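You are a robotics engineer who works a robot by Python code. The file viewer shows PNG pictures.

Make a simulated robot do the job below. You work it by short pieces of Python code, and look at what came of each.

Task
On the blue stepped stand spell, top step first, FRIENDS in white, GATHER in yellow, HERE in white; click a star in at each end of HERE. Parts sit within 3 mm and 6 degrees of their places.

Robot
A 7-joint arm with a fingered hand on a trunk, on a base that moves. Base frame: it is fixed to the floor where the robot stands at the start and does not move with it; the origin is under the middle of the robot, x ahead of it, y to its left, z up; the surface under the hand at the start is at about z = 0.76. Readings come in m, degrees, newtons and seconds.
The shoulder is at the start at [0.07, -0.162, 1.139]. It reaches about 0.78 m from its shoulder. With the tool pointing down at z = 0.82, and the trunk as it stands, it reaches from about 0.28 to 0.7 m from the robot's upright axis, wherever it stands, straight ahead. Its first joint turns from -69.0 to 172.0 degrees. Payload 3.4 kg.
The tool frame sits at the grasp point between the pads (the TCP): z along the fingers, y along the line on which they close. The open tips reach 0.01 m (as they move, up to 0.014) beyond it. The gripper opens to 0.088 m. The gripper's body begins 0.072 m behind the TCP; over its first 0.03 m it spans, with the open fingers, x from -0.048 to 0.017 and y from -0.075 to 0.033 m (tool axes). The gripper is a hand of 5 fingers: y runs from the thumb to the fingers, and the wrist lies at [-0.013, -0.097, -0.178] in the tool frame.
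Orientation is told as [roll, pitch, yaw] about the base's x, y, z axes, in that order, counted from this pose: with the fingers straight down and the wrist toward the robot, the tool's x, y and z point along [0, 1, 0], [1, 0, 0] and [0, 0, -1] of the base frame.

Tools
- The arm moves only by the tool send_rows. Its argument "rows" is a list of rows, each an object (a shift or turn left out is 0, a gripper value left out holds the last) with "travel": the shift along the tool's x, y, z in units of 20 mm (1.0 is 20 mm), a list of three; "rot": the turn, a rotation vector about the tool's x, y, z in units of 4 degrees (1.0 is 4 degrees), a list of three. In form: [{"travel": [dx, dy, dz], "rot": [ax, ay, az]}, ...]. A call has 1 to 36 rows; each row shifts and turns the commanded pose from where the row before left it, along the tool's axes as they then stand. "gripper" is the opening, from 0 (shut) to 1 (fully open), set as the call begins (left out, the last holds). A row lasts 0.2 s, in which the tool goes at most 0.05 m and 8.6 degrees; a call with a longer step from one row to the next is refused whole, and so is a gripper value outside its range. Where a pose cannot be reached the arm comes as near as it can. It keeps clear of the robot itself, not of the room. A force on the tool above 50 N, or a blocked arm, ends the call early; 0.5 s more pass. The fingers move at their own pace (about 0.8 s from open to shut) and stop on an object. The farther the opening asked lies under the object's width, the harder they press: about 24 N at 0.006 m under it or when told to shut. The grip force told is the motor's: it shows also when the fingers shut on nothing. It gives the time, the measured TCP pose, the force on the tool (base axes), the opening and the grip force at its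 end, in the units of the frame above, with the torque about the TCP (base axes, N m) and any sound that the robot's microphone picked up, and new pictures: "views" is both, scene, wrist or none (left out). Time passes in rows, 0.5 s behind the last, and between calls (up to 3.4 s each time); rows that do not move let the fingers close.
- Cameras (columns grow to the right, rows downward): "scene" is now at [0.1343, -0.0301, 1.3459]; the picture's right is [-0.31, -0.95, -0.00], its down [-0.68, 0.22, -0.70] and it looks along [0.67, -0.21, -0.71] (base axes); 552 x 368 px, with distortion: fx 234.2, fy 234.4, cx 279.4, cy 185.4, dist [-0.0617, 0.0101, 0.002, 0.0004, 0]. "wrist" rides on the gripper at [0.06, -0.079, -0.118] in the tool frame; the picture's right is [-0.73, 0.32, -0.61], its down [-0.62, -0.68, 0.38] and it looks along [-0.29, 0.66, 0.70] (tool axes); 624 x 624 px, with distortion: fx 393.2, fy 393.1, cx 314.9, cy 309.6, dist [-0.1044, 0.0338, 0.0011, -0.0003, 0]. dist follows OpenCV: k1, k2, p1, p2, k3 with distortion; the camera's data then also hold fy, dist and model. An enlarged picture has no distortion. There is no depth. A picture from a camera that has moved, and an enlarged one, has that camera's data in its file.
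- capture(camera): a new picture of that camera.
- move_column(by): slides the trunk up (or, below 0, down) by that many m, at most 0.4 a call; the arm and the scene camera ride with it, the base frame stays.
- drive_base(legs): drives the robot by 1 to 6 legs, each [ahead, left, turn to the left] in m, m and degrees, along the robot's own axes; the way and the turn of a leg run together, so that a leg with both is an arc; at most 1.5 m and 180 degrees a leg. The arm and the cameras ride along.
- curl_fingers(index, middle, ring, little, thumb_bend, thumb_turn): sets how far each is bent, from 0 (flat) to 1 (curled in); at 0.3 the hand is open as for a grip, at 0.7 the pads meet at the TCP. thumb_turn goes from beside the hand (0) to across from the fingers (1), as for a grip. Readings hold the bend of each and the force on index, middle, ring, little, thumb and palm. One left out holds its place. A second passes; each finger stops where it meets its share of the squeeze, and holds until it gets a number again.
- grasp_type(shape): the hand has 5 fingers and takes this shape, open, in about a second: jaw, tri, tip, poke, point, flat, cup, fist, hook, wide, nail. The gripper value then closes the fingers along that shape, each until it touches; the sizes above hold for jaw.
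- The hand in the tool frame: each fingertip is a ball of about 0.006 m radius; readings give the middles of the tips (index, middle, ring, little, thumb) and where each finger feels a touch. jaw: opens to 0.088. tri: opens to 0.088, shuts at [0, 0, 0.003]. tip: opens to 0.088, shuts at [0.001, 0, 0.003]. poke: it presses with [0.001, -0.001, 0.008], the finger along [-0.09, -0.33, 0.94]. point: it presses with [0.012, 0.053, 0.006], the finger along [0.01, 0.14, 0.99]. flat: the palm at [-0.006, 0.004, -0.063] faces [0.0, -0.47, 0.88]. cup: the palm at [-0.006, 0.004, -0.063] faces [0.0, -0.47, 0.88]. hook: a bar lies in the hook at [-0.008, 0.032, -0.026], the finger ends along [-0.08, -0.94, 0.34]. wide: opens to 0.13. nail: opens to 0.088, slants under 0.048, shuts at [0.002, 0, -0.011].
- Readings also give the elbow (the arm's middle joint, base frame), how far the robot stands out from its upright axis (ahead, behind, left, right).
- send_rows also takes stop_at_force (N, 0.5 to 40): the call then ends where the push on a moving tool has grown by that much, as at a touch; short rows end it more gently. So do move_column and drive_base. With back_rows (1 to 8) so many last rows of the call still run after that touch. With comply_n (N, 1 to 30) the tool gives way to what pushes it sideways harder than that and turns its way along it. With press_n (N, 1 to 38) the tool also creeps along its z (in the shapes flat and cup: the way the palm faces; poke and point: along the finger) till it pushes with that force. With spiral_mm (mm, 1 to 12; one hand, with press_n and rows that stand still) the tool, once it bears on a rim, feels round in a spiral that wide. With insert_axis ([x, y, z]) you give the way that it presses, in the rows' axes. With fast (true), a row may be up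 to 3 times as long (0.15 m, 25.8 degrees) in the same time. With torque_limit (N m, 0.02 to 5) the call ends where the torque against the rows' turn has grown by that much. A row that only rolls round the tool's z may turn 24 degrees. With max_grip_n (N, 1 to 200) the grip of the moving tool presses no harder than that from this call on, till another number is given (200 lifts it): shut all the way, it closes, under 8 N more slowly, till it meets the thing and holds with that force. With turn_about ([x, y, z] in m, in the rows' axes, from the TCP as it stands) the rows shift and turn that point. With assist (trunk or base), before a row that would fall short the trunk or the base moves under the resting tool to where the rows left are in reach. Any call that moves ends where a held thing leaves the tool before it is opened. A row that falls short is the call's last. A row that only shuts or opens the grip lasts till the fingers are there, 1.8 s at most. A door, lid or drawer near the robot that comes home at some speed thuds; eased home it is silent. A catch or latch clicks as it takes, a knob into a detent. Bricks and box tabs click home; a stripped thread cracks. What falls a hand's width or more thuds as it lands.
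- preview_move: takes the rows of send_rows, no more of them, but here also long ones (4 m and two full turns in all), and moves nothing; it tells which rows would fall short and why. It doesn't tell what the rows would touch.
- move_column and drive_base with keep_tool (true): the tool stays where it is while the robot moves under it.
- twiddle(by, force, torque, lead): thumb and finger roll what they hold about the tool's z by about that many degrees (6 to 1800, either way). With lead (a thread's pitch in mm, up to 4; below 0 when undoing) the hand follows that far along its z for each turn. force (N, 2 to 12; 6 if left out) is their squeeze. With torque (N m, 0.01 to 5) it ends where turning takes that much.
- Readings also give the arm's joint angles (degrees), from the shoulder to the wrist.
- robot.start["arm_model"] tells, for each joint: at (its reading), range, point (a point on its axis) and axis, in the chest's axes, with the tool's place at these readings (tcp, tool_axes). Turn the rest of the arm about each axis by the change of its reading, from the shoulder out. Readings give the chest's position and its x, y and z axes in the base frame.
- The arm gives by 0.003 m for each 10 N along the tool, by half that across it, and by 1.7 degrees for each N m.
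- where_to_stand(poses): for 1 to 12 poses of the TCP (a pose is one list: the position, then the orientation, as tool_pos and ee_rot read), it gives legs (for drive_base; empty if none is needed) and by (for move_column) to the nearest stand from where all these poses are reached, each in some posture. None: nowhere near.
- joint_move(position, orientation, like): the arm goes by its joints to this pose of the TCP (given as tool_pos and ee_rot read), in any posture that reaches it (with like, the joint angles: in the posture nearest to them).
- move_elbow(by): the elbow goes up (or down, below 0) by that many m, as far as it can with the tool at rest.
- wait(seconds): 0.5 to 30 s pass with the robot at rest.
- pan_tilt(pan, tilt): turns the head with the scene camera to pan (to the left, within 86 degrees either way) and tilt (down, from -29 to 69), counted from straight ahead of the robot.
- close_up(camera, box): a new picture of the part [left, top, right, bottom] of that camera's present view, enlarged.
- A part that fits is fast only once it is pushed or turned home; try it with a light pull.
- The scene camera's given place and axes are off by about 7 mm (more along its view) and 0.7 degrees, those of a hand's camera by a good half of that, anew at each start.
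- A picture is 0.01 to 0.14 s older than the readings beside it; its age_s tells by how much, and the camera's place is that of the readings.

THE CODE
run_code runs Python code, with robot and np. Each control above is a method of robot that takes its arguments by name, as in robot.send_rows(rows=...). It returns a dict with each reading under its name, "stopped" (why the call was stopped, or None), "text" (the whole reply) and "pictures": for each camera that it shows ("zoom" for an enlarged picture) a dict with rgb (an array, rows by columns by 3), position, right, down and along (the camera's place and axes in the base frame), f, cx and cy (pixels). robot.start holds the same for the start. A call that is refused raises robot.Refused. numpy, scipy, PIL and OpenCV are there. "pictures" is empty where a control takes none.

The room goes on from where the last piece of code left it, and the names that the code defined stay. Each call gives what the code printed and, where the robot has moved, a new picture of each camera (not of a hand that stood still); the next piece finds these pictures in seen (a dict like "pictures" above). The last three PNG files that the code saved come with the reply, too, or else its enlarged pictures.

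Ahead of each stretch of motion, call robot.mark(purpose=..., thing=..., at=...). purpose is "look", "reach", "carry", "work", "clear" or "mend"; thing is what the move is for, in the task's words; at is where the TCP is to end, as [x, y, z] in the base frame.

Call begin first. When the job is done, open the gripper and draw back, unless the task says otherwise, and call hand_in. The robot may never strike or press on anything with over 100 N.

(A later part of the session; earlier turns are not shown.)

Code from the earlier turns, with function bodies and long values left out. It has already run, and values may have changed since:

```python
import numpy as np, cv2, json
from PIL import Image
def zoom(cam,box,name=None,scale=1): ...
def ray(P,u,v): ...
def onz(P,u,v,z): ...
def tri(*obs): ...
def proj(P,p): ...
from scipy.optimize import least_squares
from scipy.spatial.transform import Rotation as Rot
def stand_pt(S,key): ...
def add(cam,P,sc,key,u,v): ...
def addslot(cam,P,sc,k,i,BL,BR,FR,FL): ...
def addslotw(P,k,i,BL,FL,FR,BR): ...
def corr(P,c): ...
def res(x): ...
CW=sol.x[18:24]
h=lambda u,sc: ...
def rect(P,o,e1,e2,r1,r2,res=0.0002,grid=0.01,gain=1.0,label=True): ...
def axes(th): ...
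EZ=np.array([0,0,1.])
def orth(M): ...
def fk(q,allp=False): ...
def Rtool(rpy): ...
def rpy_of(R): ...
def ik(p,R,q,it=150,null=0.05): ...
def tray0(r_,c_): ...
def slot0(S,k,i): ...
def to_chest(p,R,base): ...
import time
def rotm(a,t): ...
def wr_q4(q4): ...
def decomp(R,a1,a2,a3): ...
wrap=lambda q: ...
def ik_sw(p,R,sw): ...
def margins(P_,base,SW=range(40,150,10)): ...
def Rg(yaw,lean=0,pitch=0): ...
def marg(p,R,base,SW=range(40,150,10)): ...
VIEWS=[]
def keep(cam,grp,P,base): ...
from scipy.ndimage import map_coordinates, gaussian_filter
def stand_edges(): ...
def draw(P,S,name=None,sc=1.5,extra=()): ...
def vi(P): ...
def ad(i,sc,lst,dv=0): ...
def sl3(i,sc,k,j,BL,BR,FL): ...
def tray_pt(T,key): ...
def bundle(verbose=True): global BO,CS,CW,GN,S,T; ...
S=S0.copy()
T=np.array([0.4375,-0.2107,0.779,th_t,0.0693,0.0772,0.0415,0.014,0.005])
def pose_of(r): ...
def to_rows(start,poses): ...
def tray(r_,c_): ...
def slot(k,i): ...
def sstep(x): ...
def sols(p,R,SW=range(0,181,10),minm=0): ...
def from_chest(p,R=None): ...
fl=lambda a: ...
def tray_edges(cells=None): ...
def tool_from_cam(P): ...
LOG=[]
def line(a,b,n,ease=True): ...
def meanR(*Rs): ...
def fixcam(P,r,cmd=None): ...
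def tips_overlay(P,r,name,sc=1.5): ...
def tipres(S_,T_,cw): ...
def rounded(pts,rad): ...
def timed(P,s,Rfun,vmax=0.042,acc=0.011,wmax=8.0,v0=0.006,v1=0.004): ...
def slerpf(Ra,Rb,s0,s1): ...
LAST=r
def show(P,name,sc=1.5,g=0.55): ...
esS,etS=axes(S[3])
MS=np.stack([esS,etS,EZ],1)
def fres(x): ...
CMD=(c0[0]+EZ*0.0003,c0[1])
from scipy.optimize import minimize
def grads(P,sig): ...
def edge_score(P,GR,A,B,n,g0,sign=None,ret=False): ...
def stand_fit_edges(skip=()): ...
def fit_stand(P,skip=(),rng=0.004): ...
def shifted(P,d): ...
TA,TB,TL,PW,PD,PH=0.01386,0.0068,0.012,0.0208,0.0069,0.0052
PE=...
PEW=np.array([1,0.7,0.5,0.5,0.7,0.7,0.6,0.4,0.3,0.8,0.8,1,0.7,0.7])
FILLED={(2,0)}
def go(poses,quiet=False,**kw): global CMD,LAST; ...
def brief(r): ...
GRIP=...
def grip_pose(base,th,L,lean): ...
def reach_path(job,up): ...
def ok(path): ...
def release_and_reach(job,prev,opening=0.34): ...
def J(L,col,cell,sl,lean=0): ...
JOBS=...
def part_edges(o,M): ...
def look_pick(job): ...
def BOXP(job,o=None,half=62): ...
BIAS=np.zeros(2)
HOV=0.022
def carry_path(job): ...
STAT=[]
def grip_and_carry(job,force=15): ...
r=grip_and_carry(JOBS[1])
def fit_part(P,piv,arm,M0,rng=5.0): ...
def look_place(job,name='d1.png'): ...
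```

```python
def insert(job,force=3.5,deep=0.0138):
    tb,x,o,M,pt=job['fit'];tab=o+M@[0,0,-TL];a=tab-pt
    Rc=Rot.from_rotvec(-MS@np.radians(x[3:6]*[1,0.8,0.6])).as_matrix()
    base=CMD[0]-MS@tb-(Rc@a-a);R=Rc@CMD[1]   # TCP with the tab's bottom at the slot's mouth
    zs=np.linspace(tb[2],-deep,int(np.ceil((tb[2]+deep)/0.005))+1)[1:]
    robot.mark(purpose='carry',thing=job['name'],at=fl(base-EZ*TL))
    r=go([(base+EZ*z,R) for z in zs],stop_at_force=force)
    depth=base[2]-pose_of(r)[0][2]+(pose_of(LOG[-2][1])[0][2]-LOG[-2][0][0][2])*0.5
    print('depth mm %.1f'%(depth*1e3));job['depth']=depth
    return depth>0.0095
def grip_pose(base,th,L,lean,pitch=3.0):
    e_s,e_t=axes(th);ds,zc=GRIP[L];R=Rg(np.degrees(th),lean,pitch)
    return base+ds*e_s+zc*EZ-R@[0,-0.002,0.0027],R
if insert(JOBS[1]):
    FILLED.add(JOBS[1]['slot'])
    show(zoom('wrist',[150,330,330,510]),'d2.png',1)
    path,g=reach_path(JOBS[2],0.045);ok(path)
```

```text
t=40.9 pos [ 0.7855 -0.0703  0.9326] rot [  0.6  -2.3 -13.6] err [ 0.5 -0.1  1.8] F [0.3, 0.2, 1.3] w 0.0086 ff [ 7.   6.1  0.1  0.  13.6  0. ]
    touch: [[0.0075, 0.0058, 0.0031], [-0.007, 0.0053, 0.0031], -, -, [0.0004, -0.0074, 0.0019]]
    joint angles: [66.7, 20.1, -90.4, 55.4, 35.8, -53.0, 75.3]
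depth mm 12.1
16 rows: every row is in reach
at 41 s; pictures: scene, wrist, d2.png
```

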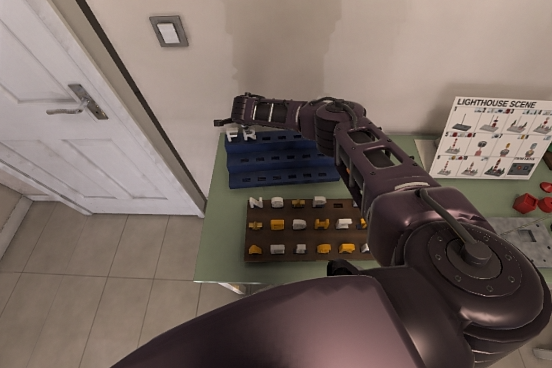

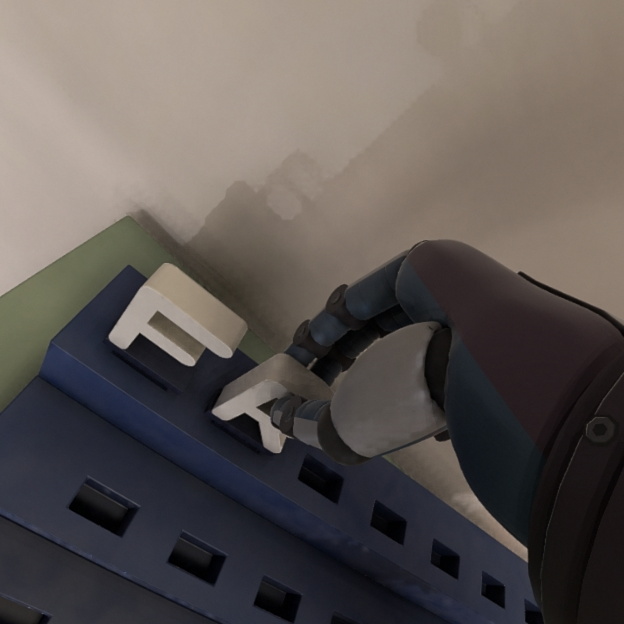

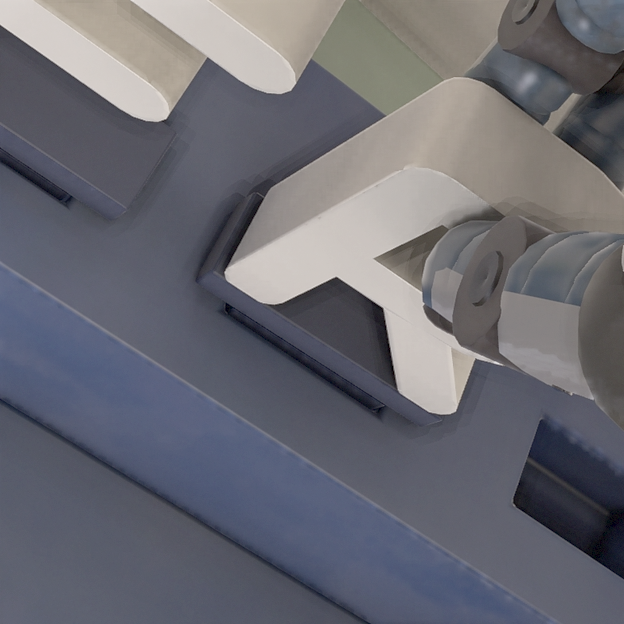

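```python
for c,r_ in LOG:
    p,R=pose_of(r_);print(c[0],((p-c[0])*1e3).round(1),Rot.from_matrix(R@c[1].T).as_rotvec(degrees=True).round(2),r_['stopped'] is not None)
def preview_job(job,up=0.045):
    global CMD
    c=CMD;p1,g=reach_path(job,up);CMD=g;p2,g2=carry_path(job);CMD=c
    ps=p1[:-1][1::2]+[p1[-1]]+p2[:-1][1::2]+[p2[-1],(g2[0]-EZ*0.024,g2[1])]
    t=robot.preview_move(rows=to_rows(CMD,ps))['text'].split('\n')[0];print(job['name'],len(p1),len(p2),t);return t.startswith('every')
for j in JOBS[2:]: preview_job(j)
```

```text
[ 0.488  -0.2984  0.8392] [-0.2 -0.1 -0.1] [0.19 0.26 0.05] False
[ 0.488  -0.2984  0.8392] [-0.1 -0.2  0.1] [0.16 0.16 0.05] False
[ 0.7991 -0.0222  0.9647] [-0.9  2.3 -1.9] [-0.07  0.12  0.01] False
[ 0.7989 -0.0204  0.9355] [-0.2 -0.6  0.9] [ 0.1  -0.02  0.24] False
[ 0.7989 -0.0204  0.9325] [-0.4  0.2  4.4] [ 0.1  -0.02  0.24] True
[ 0.7989 -0.0204  0.9358] [-2.3  0.3 -0.2] [ 0.1  -0.02  0.24] False
[ 0.3753 -0.4061  0.8372] [ 2.1  0.2 -1.7] [-0.03 -0.1   0.16] False
[ 0.3753 -0.4061  0.8372] [ 2.1  0.2 -1.7] [-0.03 -0.1   0.16] False
[ 0.786  -0.07    0.9559] [ 1.3 -0.6  0.3] [ 0.22  0.05 -0.06] False
[ 0.785  -0.0702  0.9308] [ 0.5 -0.1  1.8] [0.11 0.23 0.26] False
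white I 16 17 every row is in reach
white E 17 16 every row is in reach
white N 12 14 every row is in reach
white D 14 15 every row is in reach
white S 12 15 every row is in reach
yellow G 18 21 every row is in reach
yellow A 16 16 every row is in reach
yellow T 18 17 every row is in reach
yellow H 16 14 every row is in reach
yellow E 14 15 every row is in reach
yellow R 18 16 every row is in reach
white H 20 20 every row is in reach
white E 16 17 every row is in reach
white R 20 19 every row is in reach
white E 16 17 every row is in reach
star 14 14 every row is in reach
star 14 13 every row is in reach
at 41 s; pictures: scene, wrist
```

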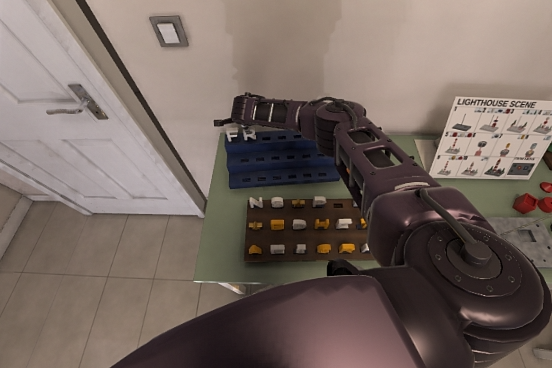

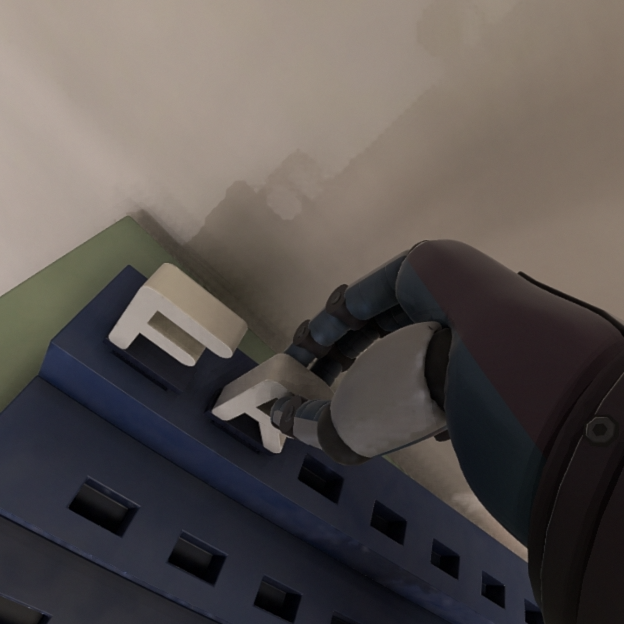

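```python
CMD=(CMD[0]+[0.0005,0,0.0005],Rot.from_rotvec([0.1,0.07,0.12],degrees=True).as_matrix()@CMD[1])
PEP=PE[:9];
def look_pick(job,name='d1.png'):
    "where the waiting part's plate lies against where the grip expects it"
    r=LAST;P=corr(fixcam(zoom('wrist',BOXP(job)),r,CMD),CW);e_s,e_t=axes(T[3]);M0=np.stack([e_s,e_t,EZ],1)
    o0=tray(*job['cell']);G1=grads(P,1.6);idx=[0,1,2,4,8]
    A=PE[idx,0]@M0.T;B=PE[idx,1]@M0.T;gs=np.arange(-0.004,0.0041,0.0002)
    v,a,b=max(((edge_score(P,G1,o0+a*e_s+b*e_t+A,o0+a*e_s+b*e_t+B,12,0.01)*[1.5,0.7,1,0.5,0.5]).sum(),a,b) for a in gs for b in gs)
    o=o0+a*e_s+b*e_t;pt=tool_from_cam(fixcam(P,r,CMD))[0]
    pt=0.45*pose_of(r)[0]+0.55*CMD[0]
    off=M0.T@((o-o0)-(pt-CMD[0]));job['pickoff']=off
    print('plate vs grip (s,t,z) mm',(off*1e3).round(1),'score %.2f'%v)
    Image.fromarray(draw(P,S,None,0.8,part_edges(o,M0)[:9])).save(name);return P
r=release_and_reach(JOBS[2],JOBS[1])
if r: Pp=look_pick(JOBS[2])
```

```text
16 rows: every row is in reach
t=46.6 pos [ 0.3809 -0.1201  0.8366] rot [ 11.7  -3.1 -17.1] err [-0.4  0.1 -0.7] F [0.3, -0.3, -0.1] w 0.0315 ff [0.  0.  0.  0.  0.  0.1]
    joint angles: [-1.7, 52.8, -72.9, 124.0, -31.2, -72.3, 114.3]
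plate vs grip (s,t,z) mm [-2.   0.4  0.3] score 2.94
at 47 s; pictures: scene, wrist, d1.png
```

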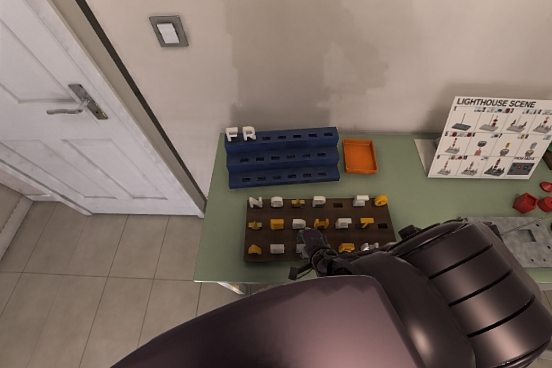

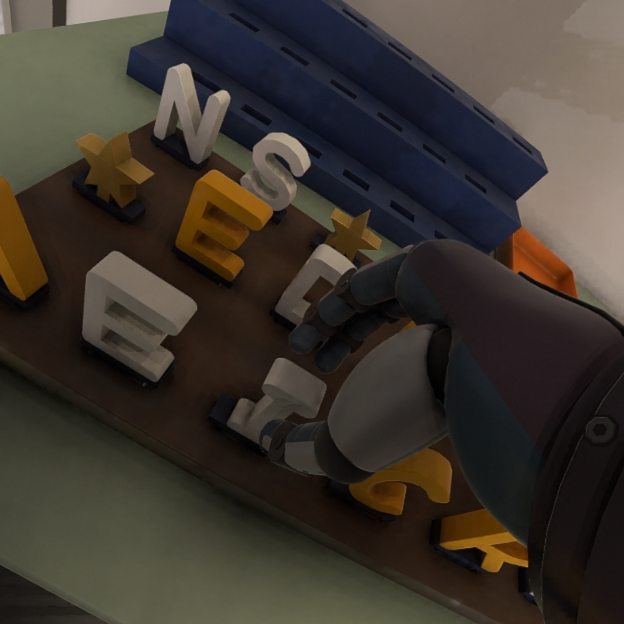

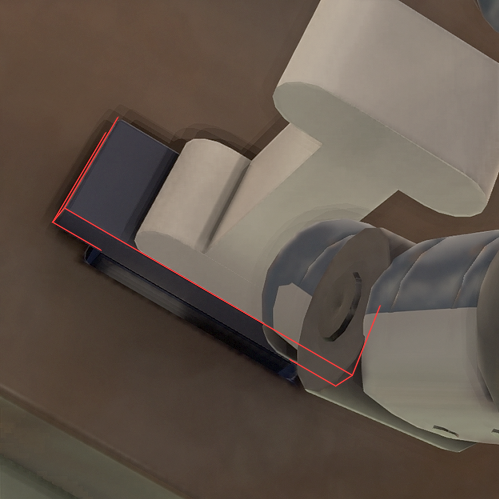

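```python
n0=len(VIEWS);print(n0)
keep('w','w6',fixcam(zoom('wrist',[60,30,280,250]),r,CMD),1);keep('w','w6',fixcam(zoom('wrist',[60,240,280,460]),r,CMD),1)
draw(corr(VIEWS[n0]['P'],CW),S,'d1.png',1.5,tray_edges());draw(corr(VIEWS[n0+1]['P'],CW),S,'d2.png',1.5,tray_edges());
```

```text
33
at 47 s; pictures: d1.png, d2.png
```

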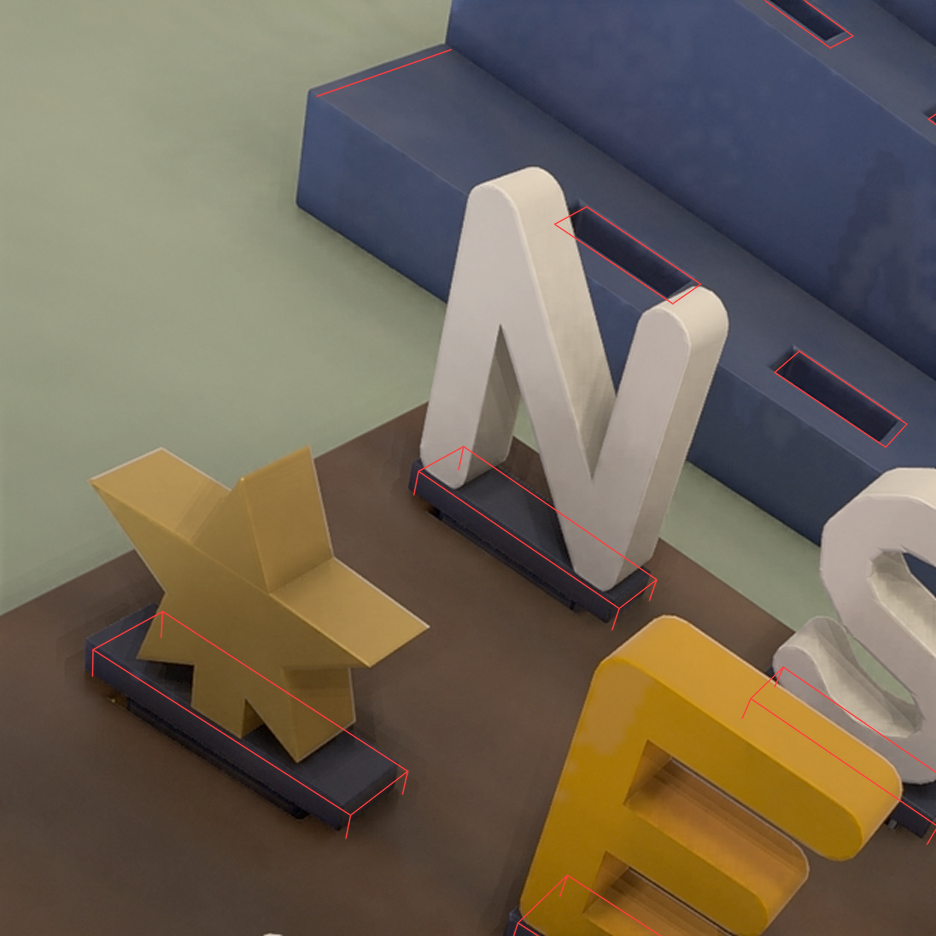

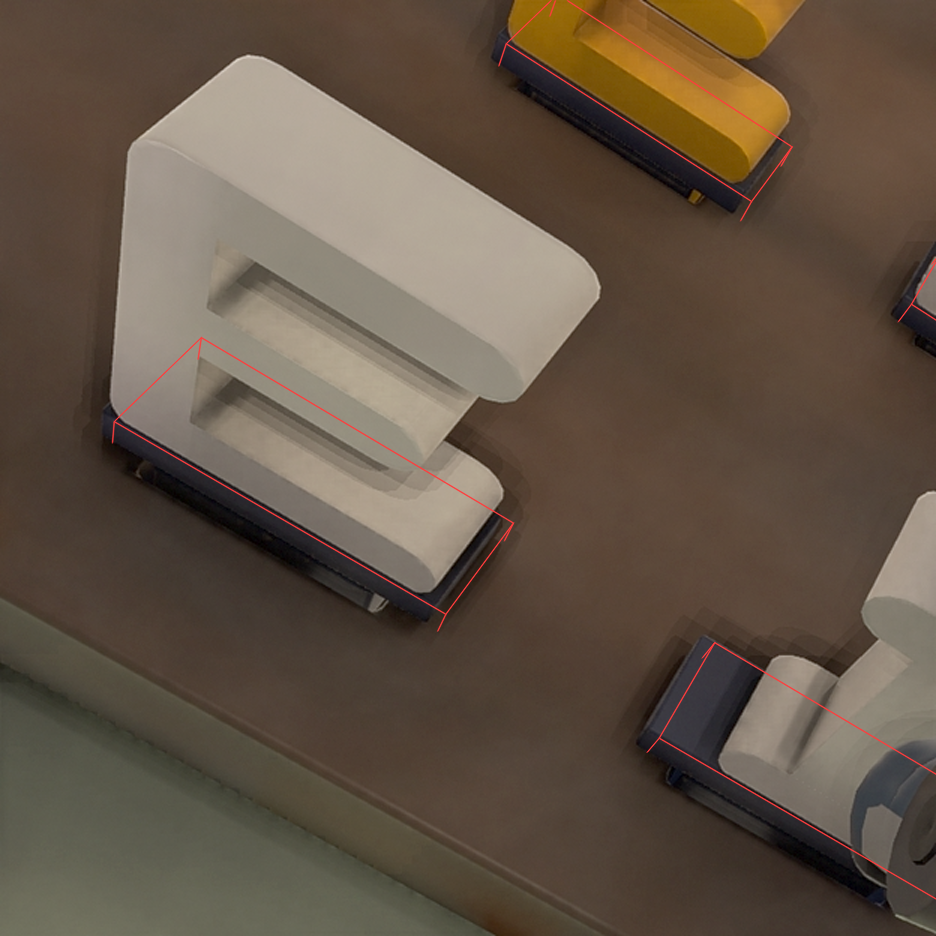

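```python
ad(33,1.5,[(('c',0,-1,0),(309,91)),(('c',0,-1,1),(446,45)),(('low',-1),(296,205)),(('f',1,0,-1,0,1),(86,642)),(('f',1,0,-1,0,0),(85,668)),(('f',1,0,1,0,1),(342,807)),(('f',1,0,1,0,0),(338,830)),(('f',1,0,1,1,1),(400,765)),(('f',2,0,-1,0,0),(409,489)),(('f',2,0,1,0,0),(609,623)),(('f',2,0,1,0,1),(613,603))])
ad(34,1.5,[(('f',0,1,-1,0,1),(104,412)),(('f',0,1,-1,0,0),(103,435)),(('f',0,1,1,0,1),(436,605)),(('f',0,1,1,0,0),(428,622)),(('f',0,1,1,1,1),(504,517)),(('f',1,1,-1,0,0),(491,58)),(('f',1,1,1,0,0),(733,213)),(('f',0,2,-1,1,1),(705,635)),(('f',0,2,-1,0,0),(638,744)),(('f',1,2,-1,0,0),(891,316))])
Sold=S.copy();bundle();print('stand change',(S-Sold)[:4])
yT=np.degrees(T[3]);yS=np.degrees(S[3]);esS,etS=axes(S[3]);es,et=axes(T[3]);MS=np.stack([esS,etS,EZ],1)
def nudge(job,thr=0.0013):
    off=job['pickoff']
    if np.hypot(*off[:2])>thr:
        p=CMD[0]+es*off[0]+et*off[1];robot.mark(purpose='reach',thing=job['name'],at=fl(p));go([(p,CMD[1])],quiet=True)
nudge(JOBS[2])
r=grip_and_carry(JOBS[2])
```

```text
S [ 0.6324 -0.1532  0.7614 -0.2291  0.4082  0.0547  0.0246  0.0461  0.0559  0.0296  0.0155  0.0197] -13.12498355889488 sd [0.0004 0.0004 0.0009 0.0018]
T [ 0.434  -0.2084  0.7816 -0.2996  0.0699  0.0779  0.0416  0.0139  0.0051] -17.166898846694437 sd [0.0003 0.0003 0.0008 0.0018]
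CS [  6.1396   0.7279 -17.0343] [-0.4471 -0.3966  0.0302]
CW [ 2.3335 -2.4172 -6.9685] [-0.0367 -0.0215 -0.6207] sd [0.4211 0.3983 0.7654]
BO [ 0.0004 -0.0001  0.0015]
rms 0.7579657215616314 max 5.119363431132054
s0 [ 0.1 -0.2  0. ] [ 0.02 -0.    0.06]
s1 [ 0.1  0.  -0. ] [-0.    0.02  0.01]
s2 [-0.   0.1 -0.1] [-0.03 -0.   -0.04]
s5 [-0.1  0.   0. ] [ 0.   -0.03 -0.02]
w0 [-0.2 -0.1  0.2] [0.02 0.02 0.02]
w1 [-0.3  0.1  0. ] [-0.03 -0.05 -0.11]
w2 [-0.5  0.2 -0.5] [-0.01 -0.07  0.  ]
w3 [-0.5  0.3 -0. ] [-0.03 -0.04 -0.01]
w4 [0.4 0.2 0.1] [-0.03  0.02 -0.  ]
w5 [ 1.  -0.9 -0.1] [0.06 0.07 0.03]
w6 [0.3 0.3 0. ] [-0.01  0.04  0.01]
stand change [ 0.0003  0.0001 -0.0004 -0.0015]
17 rows: every row is in reach
t=48.6 pos [ 0.3812 -0.1182  0.8365] rot [ 11.7  -3.1 -17.1] err [-1.1  0.2 -0.8] F [-0.4, 0.7, 0.3] w 0.0068 ff [ 6.3  4.2  0.1  0.1 10.5  0.1]
    mean force: [-0.12, -0.16, -0.01]
    touch: [[0.0082, 0.0053, 0.0044], [-0.0083, 0.005, 0.0034], -, -, [0.0003, -0.0082, 0.003]]
    joint angles: [-1.6, 52.4, -72.9, 123.9, -31.1, -72.5, 114.0]
t=53.3 pos [ 0.772  -0.1275  0.9561] rot [ 11.9  -3.1 -13.5] err [-0.5  1.5  0.3] F [-0.7, -0.5, -0.1] w 0.0048 ff [ 9.   6.3  0.   0.  15.2  0. ]
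    touch: [[0.0082, 0.0039, 0.0029], [-0.0072, 0.005, 0.003], -, -, [-0.0008, -0.0092, 0.0033]]
    joint angles: [44.3, 29.0, -44.0, 71.3, 25.4, -56.6, 52.3]
stand fit q 0.54 n 3; true-CMD [1.1 1.9 0.9] true-read [1.6 0.3 0.6] | in hand [-0.3  0.4  0.4 -2.6  0.3  2.6] [3.65 3.63 3.6  3.31 3.12] | TAB-SLOT mm [-2.61 -1.85 11.36]
at 53 s; pictures: scene, wrist, d1.png
```

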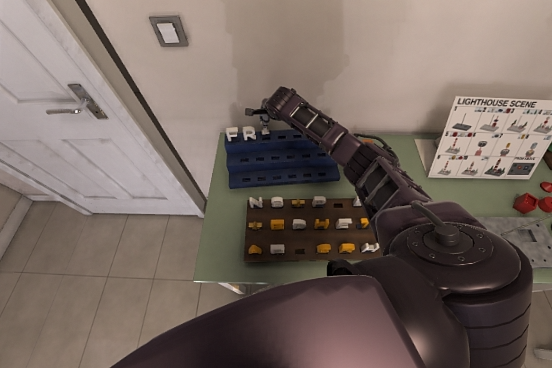

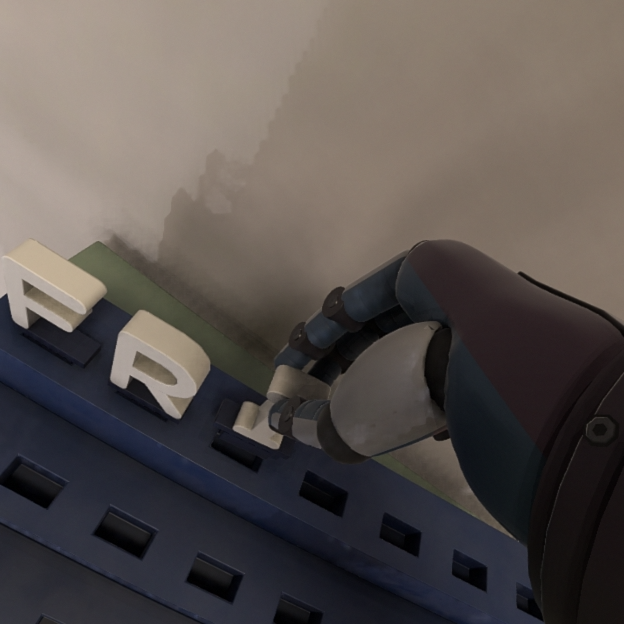

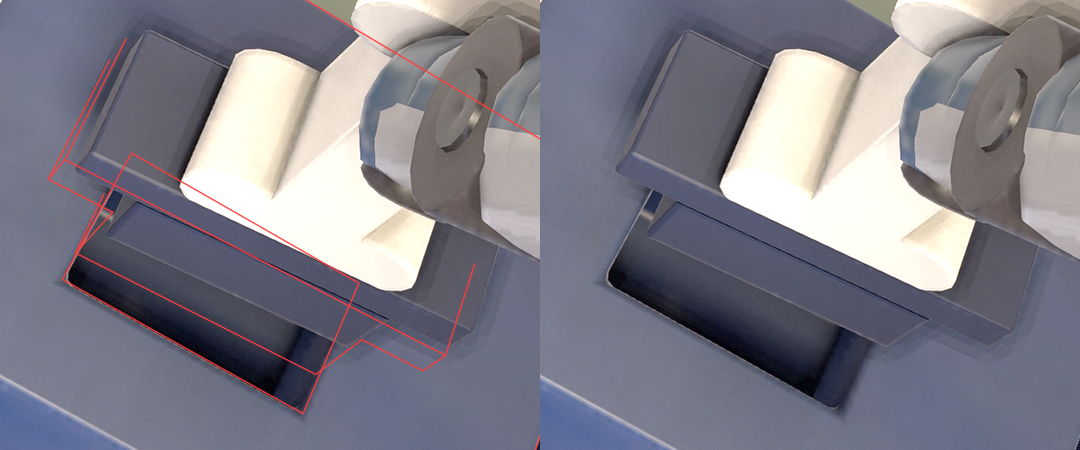

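```python
job=JOBS[2];Pn,Pw=look_place(job,None or 'tmp.png')
import os;os.remove('tmp.png')
tb,x,o,M,pt=job['fit'];Rt=CMD[1]
def manual_part(job,Pn,lst,free=False,off=(60,90)):
    ds,zc=GRIP[job['L']];pt=job['fit'][4];piv=pt+CMD[1]@[0,-0.002,0.0027];arm=np.array([-ds,0,-zc]);sl=slot(*job['slot'])
    def pose(x):
        M=MS@Rot.from_rotvec(np.radians(x[3:6])).as_matrix();return piv+MS@(x[:3]*1e-3)+M@arm,M
    def f(x):
        o,M=pose(x);a,b,L,w,d,hp=np.array([TA,TB,TL,PW,PD,PH])+x[6:]*1e-3
        K={'pBLt':(-w,d,hp),'pBLb':(-w,d,0),'pFLt':(-w,-d,hp),'pFLb':(-w,-d,0),'pFRt':(w,-d,hp),'pFRb':(w,-d,0),'tFLb':(-a,-b,-L),'tFRb':(a,-b,-L),'tFLt':(-a,-b,0),'tFRt':(a,-b,0)}
        return np.r_[np.concatenate([proj(Pn,o+M@K[k])[0]-np.add(uv,off) for k,uv in lst])/1.2,x[:6]/[2,1,0.8,4,2,2],x[6:]/(0.5 if free else 0.01)]
    s=least_squares(f,np.zeros(12));x=s.x;o,M=pose(x);tb=MS.T@(o+M@[0,0,-TL]-sl);job['fit']=(tb,x[:6],o,M,pt)
    print('manual',x.round(1),'TAB-SLOT',(tb*1e3).round(2),'res',s.fun[:2*len(lst)].round(1));return o,M
L_=[('tFLb',(108,236)),('tFRb',(346,346)),('pFLb',(76,168)),('pFLt',(88,152)),('pBLt',(147,30)),('pFRt',(474,328)),('pFRb',(455,343)),('tFLt',(135,202)),('tFRt',(389,320))]
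manual_part(job,Pn,L_,True);o,M=manual_part(job,Pn,L_)
for sg in (1.4,2.5): print(edge_score(Pn,grads(Pn,sg),o+PE[:,0]@M.T,o+PE[:,1]@M.T,12,0.006).round(2))
Q=dict(Pn);Q['rgb']=(255*np.clip(Pn['rgb']/150.,0,1)).astype(np.uint8);Image.fromarray(draw(Q,S,None,1,part_edges(o,M))[90:540,60:600]).save('d1.png')
PnI=Pn
```

```text
stand fit q 0.55 n 3; true-CMD [1.1 1.8 0.9] true-read [1.6 0.3 0.6] | in hand [ 0.1  0.3  0.5 -2.5  0.6  2.7] [3.78 3.72 3.7  3.7  3.21] | TAB-SLOT mm [-2.67 -1.86 11.5 ]
manual [ 0.2 -1.1 -0.2  2.7 -1.2  4.4  0.1  0.5  0.2  0.1 -0.2  0.2] TAB-SLOT [-0.57  2.68 10.78] res [-1.1  0.3  1.7  0.4 -0.8 -0.3  0.5 -0.9 -0.9 -0.4 -0.3  1.3 -2.  -0.9  2.4  1.   0.5 -0.6]
manual [-0.1  0.4  0.6  0.5 -1.3  4.4  0.   0.  -0.   0.  -0.   0. ] TAB-SLOT [-0.73  1.75 11.5 ] res [-1.1  0.6  1.9  0.7 -1.5  2.   0.2  0.4 -0.8 -1.1 -1.3  2.2 -2.8  1.2  3.8 -2.   1.6 -3.8]
[0.64 0.81 0.26 0.36 0.9  0.75 0.51 0.69 0.59 0.83 0.77 0.03 0.62 0.14]
[0.48 0.58 0.24 0.47 0.83 0.64 0.35 0.71 0.53 0.78 0.72 0.4  0.49 0.07]
at 53 s; pictures: d1.png
```

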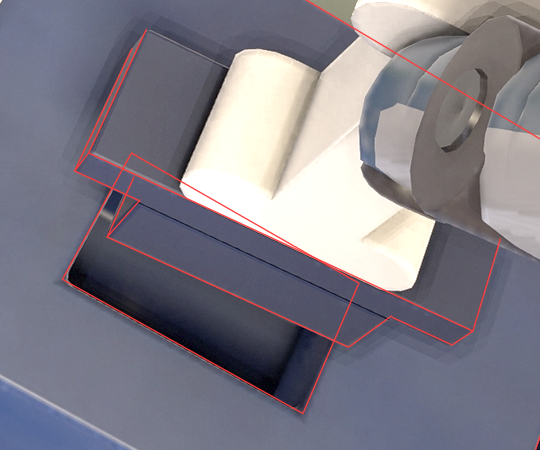

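```python
TA,TB,TL,PW,PD,PH=0.0139,0.00705,0.012,0.0208,0.00678,0.0053
PE=np.array([[(-PW,PD,0),(-PW,-PD,0)],[(-PW,PD,PH),(-PW,-PD,PH)],[(-PW,-PD,0),(-TA,-PD,0)],[(TA,-PD,0),(PW,-PD,0)],[(-PW,-PD,PH),(0,-PD,PH)],[(0,-PD,PH),(PW,-PD,PH)],[(PW,-PD,PH),(PW,0.003,PH)],[(PW,-PD,0),(PW,-PD,PH)],[(-PW,-PD,0),(-PW,-PD,PH)],
 [(-TA,-TB,-TL),(0,-TB,-TL)],[(0,-TB,-TL),(TA,-TB,-TL)],[(TA,-TB,-TL),(TA,-TB,0)],[(-TA,-TB,-TL),(-TA,-TB,0)],[(-TA,-TB,-TL),(-TA,0,-TL)]])
def ridge(P,sig):
    g=np.log(P['rgb'].astype(float).mean(2)+12);v=gaussian_filter(g,sig,order=(0,2))+gaussian_filter(g,sig,order=(2,0));return v/(np.abs(v)+0.02/sig**2)
CRE=np.array([(s_,-TB,0.0002) for s_ in np.linspace(-0.008,0.012,14)])
def fit_part(P,piv,arm,M0,rng=5.0):
    def pose(x):
        M=M0@Rot.from_rotvec(np.radians(x[3:6])).as_matrix();return piv+M0@(x[:3]*1e-3)+M@arm,M
    def sc(x,G,g0,RD):
        o,M=pose(x);uv=proj(P,o+CRE@M.T)
        return (edge_score(P,G,o+PE[:,0]@M.T,o+PE[:,1]@M.T,12,g0)*PEW).sum()+1.5*map_coordinates(RD,[uv[:,1],uv[:,0]],order=1).mean()
    G1=grads(P,2.5);G2=grads(P,1.4);R1=ridge(P,2.5);R2=ridge(P,1.5);gs=np.arange(-rng,rng+0.01,0.35)
    k=0.053/abs(arm[2])
    c=sorted(((sc(np.array([a,0,0,b,0,y]),G1,0.004,R1),a,b,y) for a in gs[::1]*0.8 for b in gs*1.2*k for y in (-6,-4,-2,0,2,4,6)),reverse=True)
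    starts=[]
    for v,a,b,y in c:
        if all(np.linalg.norm([a-p,(b-q)/k,(y-w)/4])>0.7 for p,q,w in starts): starts.append((a,b,y))
        if len(starts)==6: break
    res=[];sg=np.array([2,1.0,0.7,4,2.5,5])
    for a,b,y in starts:
        x0=np.array([a,0,0,b,0,y*1.])
        for G,g0,RD in ((G1,0.005,R1),(G2,0.008,R2),(G2,0.008,R2)):
            o=minimize(lambda x:-sc(x,G,g0,RD)+0.07*((x/sg)**2).sum(),x0,method='Nelder-Mead',options=dict(initial_simplex=x0+np.vstack([np.zeros(6),np.diag([.3,.3,.3,.4,.4,.8])]),xatol=0.03,fatol=2e-3));x0=o.x
        res.append((o.fun,o.x))
    res.sort(key=lambda t:t[0]);return pose(res[0][1])+(res[0][1],[round(-t[0],2) for t in res])
t=time.time();manual_part(job,PnI,L_);_=look_place(job);print(time.time()-t)
```

```text
manual [-0.  -0.5  0.5  1.6 -1.3  4.4 -0.   0.   0.   0.  -0.   0. ] TAB-SLOT [-0.71  2.07 11.47] res [-1.3  0.4  2.1  0.7 -0.9  0.9  0.5 -0.2 -0.6 -0.7 -1.1  1.5 -2.6 -0.1  2.8 -0.5  1.2 -2. ]
stand fit q 0.54 n 3; true-CMD [1.1 1.9 0.9] true-read [1.6 0.3 0.6] | in hand [ 1.  -0.4 -0.2  1.6  0.   4.5] [7.18 6.86 6.76 6.61 5.26 5.21] | TAB-SLOT mm [-1.15  2.17 10.75]
8.77381181716919
at 53 s; pictures: d1.png
```

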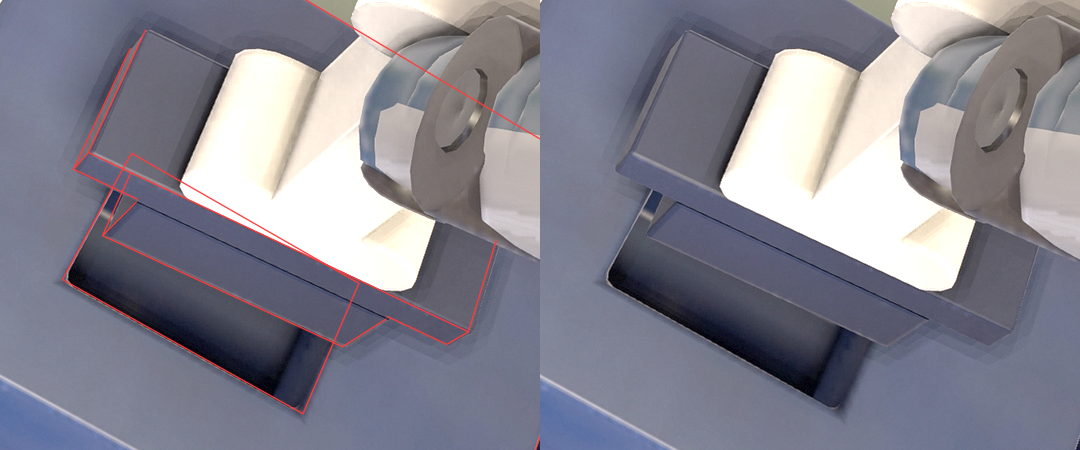

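```python
def insert(job,force=3.5,deep=0.0135):
    tb,x,o,M,pt=job['fit'];tab=o+M@[0,0,-TL];a=tab-pt
    Rc=Rot.from_rotvec(-MS@np.radians(x[3:6]*[0.9,0.6,0.95])).as_matrix()
    base=CMD[0]-MS@tb-(Rc@a-a);R=Rc@CMD[1]   # TCP with the tab's bottom at the slot's mouth
    zs=np.linspace(tb[2],-deep,int(np.ceil((tb[2]+deep)/0.005))+1)[1:]
    robot.mark(purpose='carry',thing=job['name'],at=fl(base-EZ*TL))
    zoff=pt[2]-CMD[0][2]
    r=go([(base+EZ*z,R) for z in zs],stop_at_force=force)
    depth=base[2]+zoff-pose_of(r)[0][2]
    print('depth mm %.1f'%(depth*1e3));job['depth']=depth
    good=depth>0.009
    if good: FILLED.add(job['slot'])
    show(zoom('wrist',[160,340,320,500]),'d0.png',0.7)
    return good
job['fit'][0][0]=-0.0009
if insert(JOBS[2]):
    CMD=(CMD[0]+[0.0006,0.0013,0.0005],CMD[1])
    r=release_and_reach(JOBS[3],JOBS[2])
    if r: Pp=look_pick(JOBS[3])
```

```text
t=55.1 pos [ 0.7713 -0.1297  0.9336] rot [ 12.1  -1.6 -17.6] err [-0.6  0.2  0. ] F [0.1, 0.8, 0.4] w 0.0049 ff [ 9.   6.3  0.1  0.  15.2  0.2]
    touch: [[0.0091, 0.0034, 0.0023], [-0.0081, 0.005, 0.0026], -, -, [0.0004, -0.0095, 0.0028]]
    joint angles: [43.3, 26.6, -43.5, 67.4, 22.2, -55.9, 55.8]
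    stopped in row 5: the force on the tool changed by as much as was asked; the commanded pose now lies on the row's line, as far along as the tool got
depth mm 12.4
16 rows: every row is in reach
t=60.8 pos [ 0.4687 -0.3658  0.837 ] rot [  0.1  -2.9 -17. ] err [-0.5 -1.3 -0.4] F [0.6, 0.1, -1.2] w 0.0299 ff [0.  0.1 0.  0.  0.1 0.1]
    joint angles: [-20.9, 70.2, -30.2, 102.4, -7.7, -35.6, 96.3]
plate vs grip (s,t,z) mm [-0.  -1.5  0.2] score 2.84
at 61 s; pictures: scene, wrist, d0.png, d1.png
```

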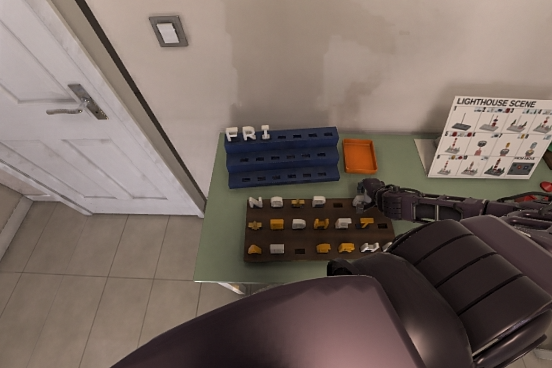

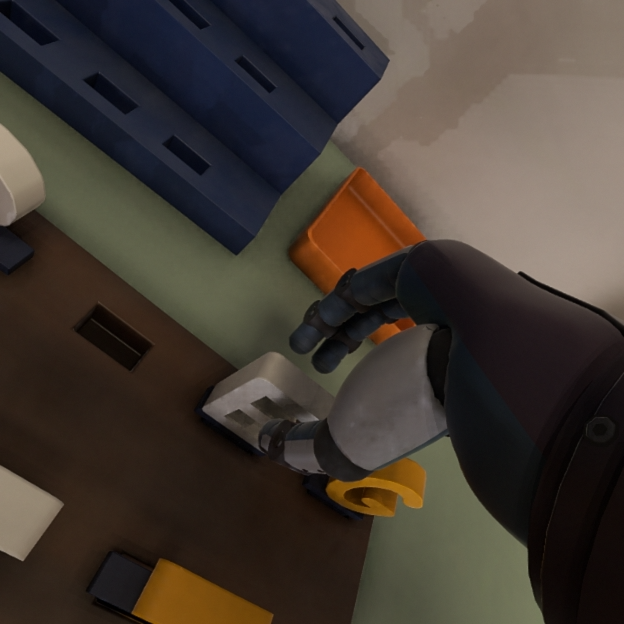

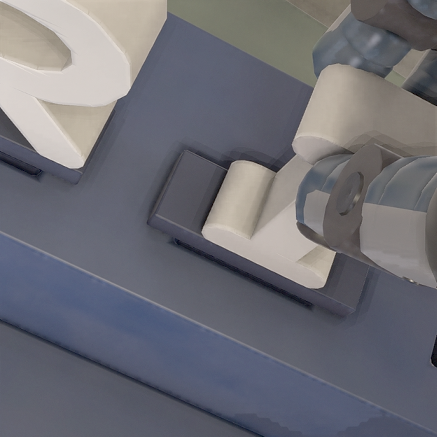

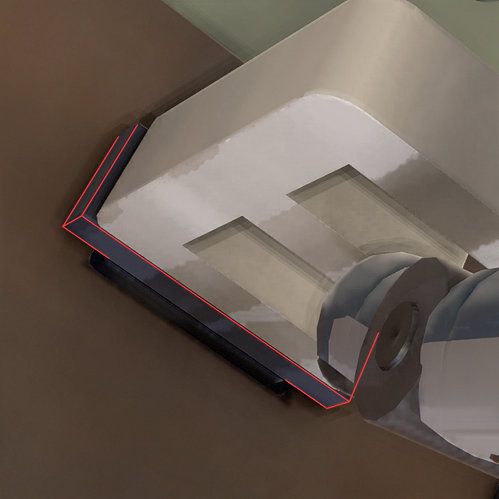

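```python
r=grip_and_carry(JOBS[3])
```

```text
16 rows: every row is in reach
t=62.1 pos [ 0.4687 -0.3658  0.8369] rot [  0.1  -2.9 -17. ] err [-0.5 -1.3 -0.5] F [-0.1, 0.3, 0.3] w 0.0084 ff [3.6 3.6 0.  0.  7.1 0. ]
    mean force: [-0.07, 0.03, 0.12]
    touch: [[0.0073, 0.0053, 0.0029], [-0.0063, 0.0044, 0.0027], -, -, [0.0, -0.0088, 0.0032]]
    joint angles: [-20.9, 70.2, -30.2, 102.4, -7.7, -35.6, 96.3]
t=66.4 pos [ 0.758  -0.1838  0.9522] rot [  0.   -3.1 -13.5] err [-2.2 -1.8 -3.7] F [0.6, -0.3, -1.6] w 0.0075 ff [ 6.9  7.5  0.   0.  14.5  0. ]
    touch: [[0.008, 0.005, 0.0027], [-0.008, 0.006, 0.0025], -, -, [-0.0009, -0.0079, 0.0019]]
    joint angles: [41.7, 30.5, -39.2, 73.7, 18.5, -64.7, 44.9]
stand fit q 0.56 n 4; true-CMD [ 0.1 -1.  -1.5] true-read [2.2 0.8 2.2] | in hand [ 0.4  0.2 -0.3 -0.  -0.5 -1.5] [8.13 8.04 8.03 6.73 6.72 6.6 ] | TAB-SLOT mm [1.89 0.42 8.21]
at 66 s; pictures: scene, wrist, d1.png
```

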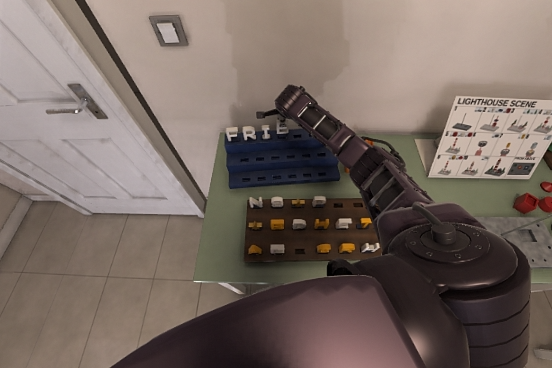

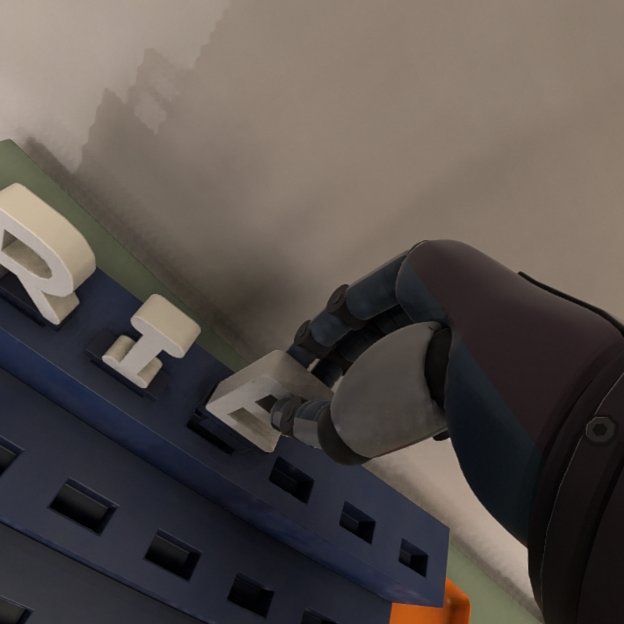

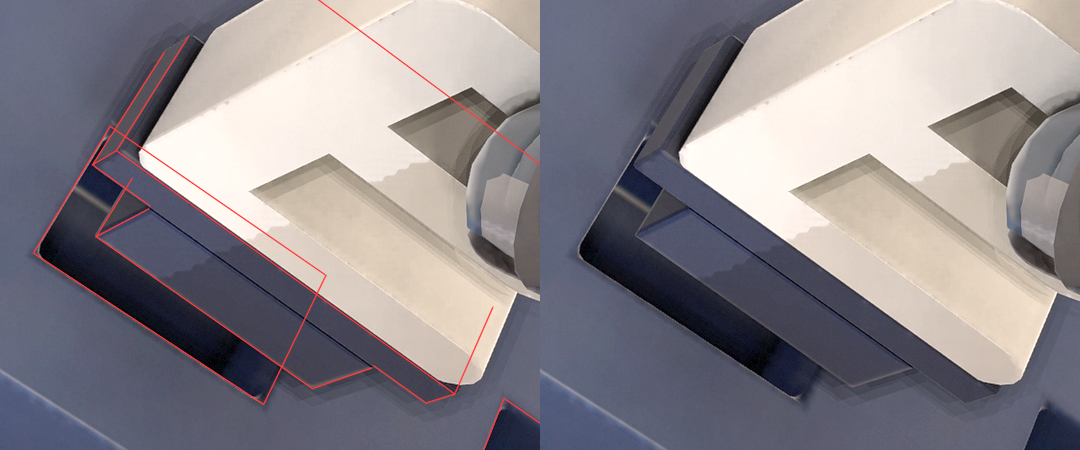

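```python
def insert(job,force=3.5,deep=0.0133):
    global CMD
    tb,x,o,M,pt=job['fit'];tab=o+M@[0,0,-TL];a=tab-pt
    Rc=Rot.from_rotvec(-MS@np.radians(x[3:6]*[0.9,0.6,0.95])).as_matrix()
    base=CMD[0]-MS@tb-(Rc@a-a);R=Rc@CMD[1]   # TCP with the tab's bottom at the slot's mouth
    zs=np.linspace(tb[2],-deep,int(np.ceil((tb[2]+deep)/0.005))+1)[1:]
    robot.mark(purpose='carry',thing=job['name'],at=fl(base-EZ*TL))
    off=pt-CMD[0]
    r=go([(base+EZ*z,R) for z in zs],stop_at_force=force)
    depth=base[2]+off[2]-pose_of(r)[0][2]
    print('depth mm %.1f'%(depth*1e3));job['depth']=depth
    good=depth>0.009
    if good:
        FILLED.add(job['slot'])
        if r['stopped']: CMD=(base-EZ*0.0123,R)
        CMD=(CMD[0]+0.6*off,CMD[1])
    show(zoom('wrist',[160,340,320,500]),'d0.png',0.7)
    return good
def step(n):
    if insert(JOBS[n]):
        r=release_and_reach(JOBS[n+1],JOBS[n],JOBS[n].get('open',0.34))
        if r and not r['stopped']: look_pick(JOBS[n+1])
step(3)
```

```text
t=67.8 pos [ 0.7596 -0.1819  0.9339] rot [  0.1  -3.  -11.6] err [-0.4 -1.5 -0.5] F [-0.1, -0.2, 2.6] w 0.0075 ff [ 7.2  7.8  0.   0.  14.4  0. ]
    touch: [[0.0072, 0.0058, 0.0037], [-0.0082, 0.0056, 0.0028], -, -, [-0.0013, -0.0076, 0.002]]
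    joint angles: [40.7, 29.6, -39.6, 70.4, 18.6, -60.3, 43.3]
depth mm 12.3
13 rows: every row is in reach
t=73.0 pos [ 0.5731 -0.0246  0.8188] rot [ 11.9  -3.1 -17.2] err [-1.2 -0.1 -1.5] F [0.2, -0.2, 0.0] w 0.0297 ff [0.  0.  0.1 0.1 0.  0.1]
    joint angles: [10.9, 21.4, -47.4, 94.0, -13.7, -62.6, 80.4]
plate vs grip (s,t,z) mm [-0.6  0.5  0.7] score 3.08
at 73 s; pictures: scene, wrist, d0.png, d1.png
```

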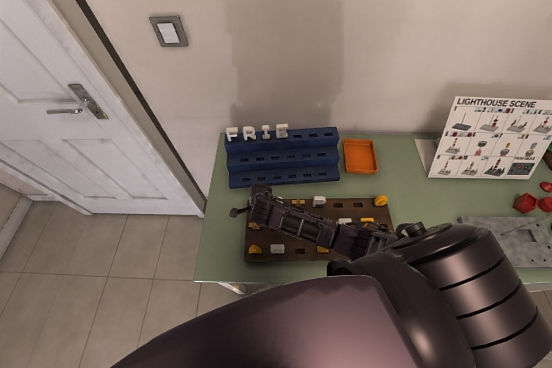

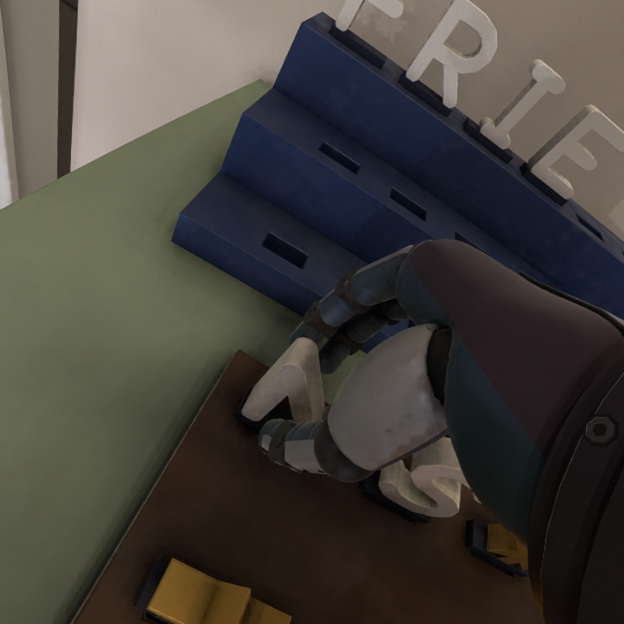

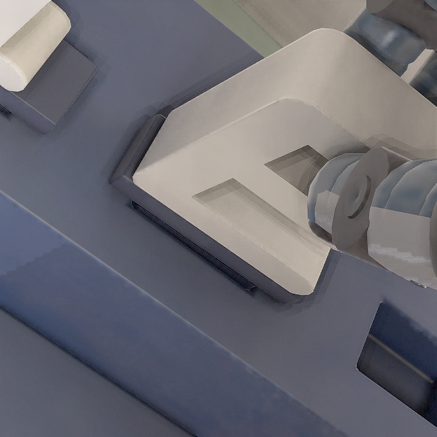

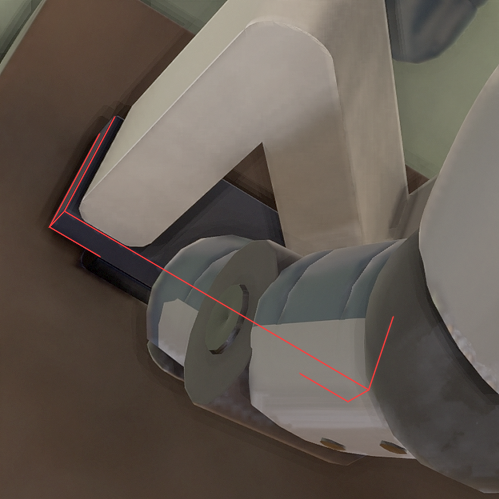

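```python
r=grip_and_carry(JOBS[4])
```

```text
14 rows: every row is in reach
t=74.3 pos [ 0.5732 -0.0245  0.8187] rot [ 11.9  -3.1 -17.2] err [-1.1 -0.  -1.6] F [-0.5, 0.4, -0.5] w 0.0093 ff [3.7 4.2 0.1 0.  7.7 0. ]
    mean force: [-0.27, -0.17, 0.15]
    touch: [[0.0076, 0.0054, 0.0036], [-0.0066, 0.0057, 0.0038], -, -, [-0.0007, -0.0093, 0.0031]]
    joint angles: [10.9, 21.4, -47.4, 94.0, -13.7, -62.6, 80.4]
t=77.6 pos [ 0.7476 -0.2301  0.9388] rot [ 11.9  -3.  -13.2] err [-1.3  0.1 -0. ] F [-0.3, -0.3, 0.3] w 0.0079 ff [ 6.6  7.2  0.   0.  13.9  0. ]
    touch: [[0.0069, 0.0054, 0.0033], [-0.0072, 0.0044, 0.0027], -, -, [-0.0003, -0.0082, 0.0023]]
    joint angles: [36.3, 39.2, -35.8, 72.3, 35.0, -49.7, 40.1]
stand fit q 0.55 n 3; true-CMD [-0.2  1.2  1. ] true-read [1.1 1.1 1. ] | in hand [-1.2  0.3  0.5 -1.1 -0.  -1. ] [7.41 7.05 7.05 6.74 5.8  5.69] | TAB-SLOT mm [-2.24 -1.13 11.49]
at 78 s; pictures: scene, wrist, d1.png
```

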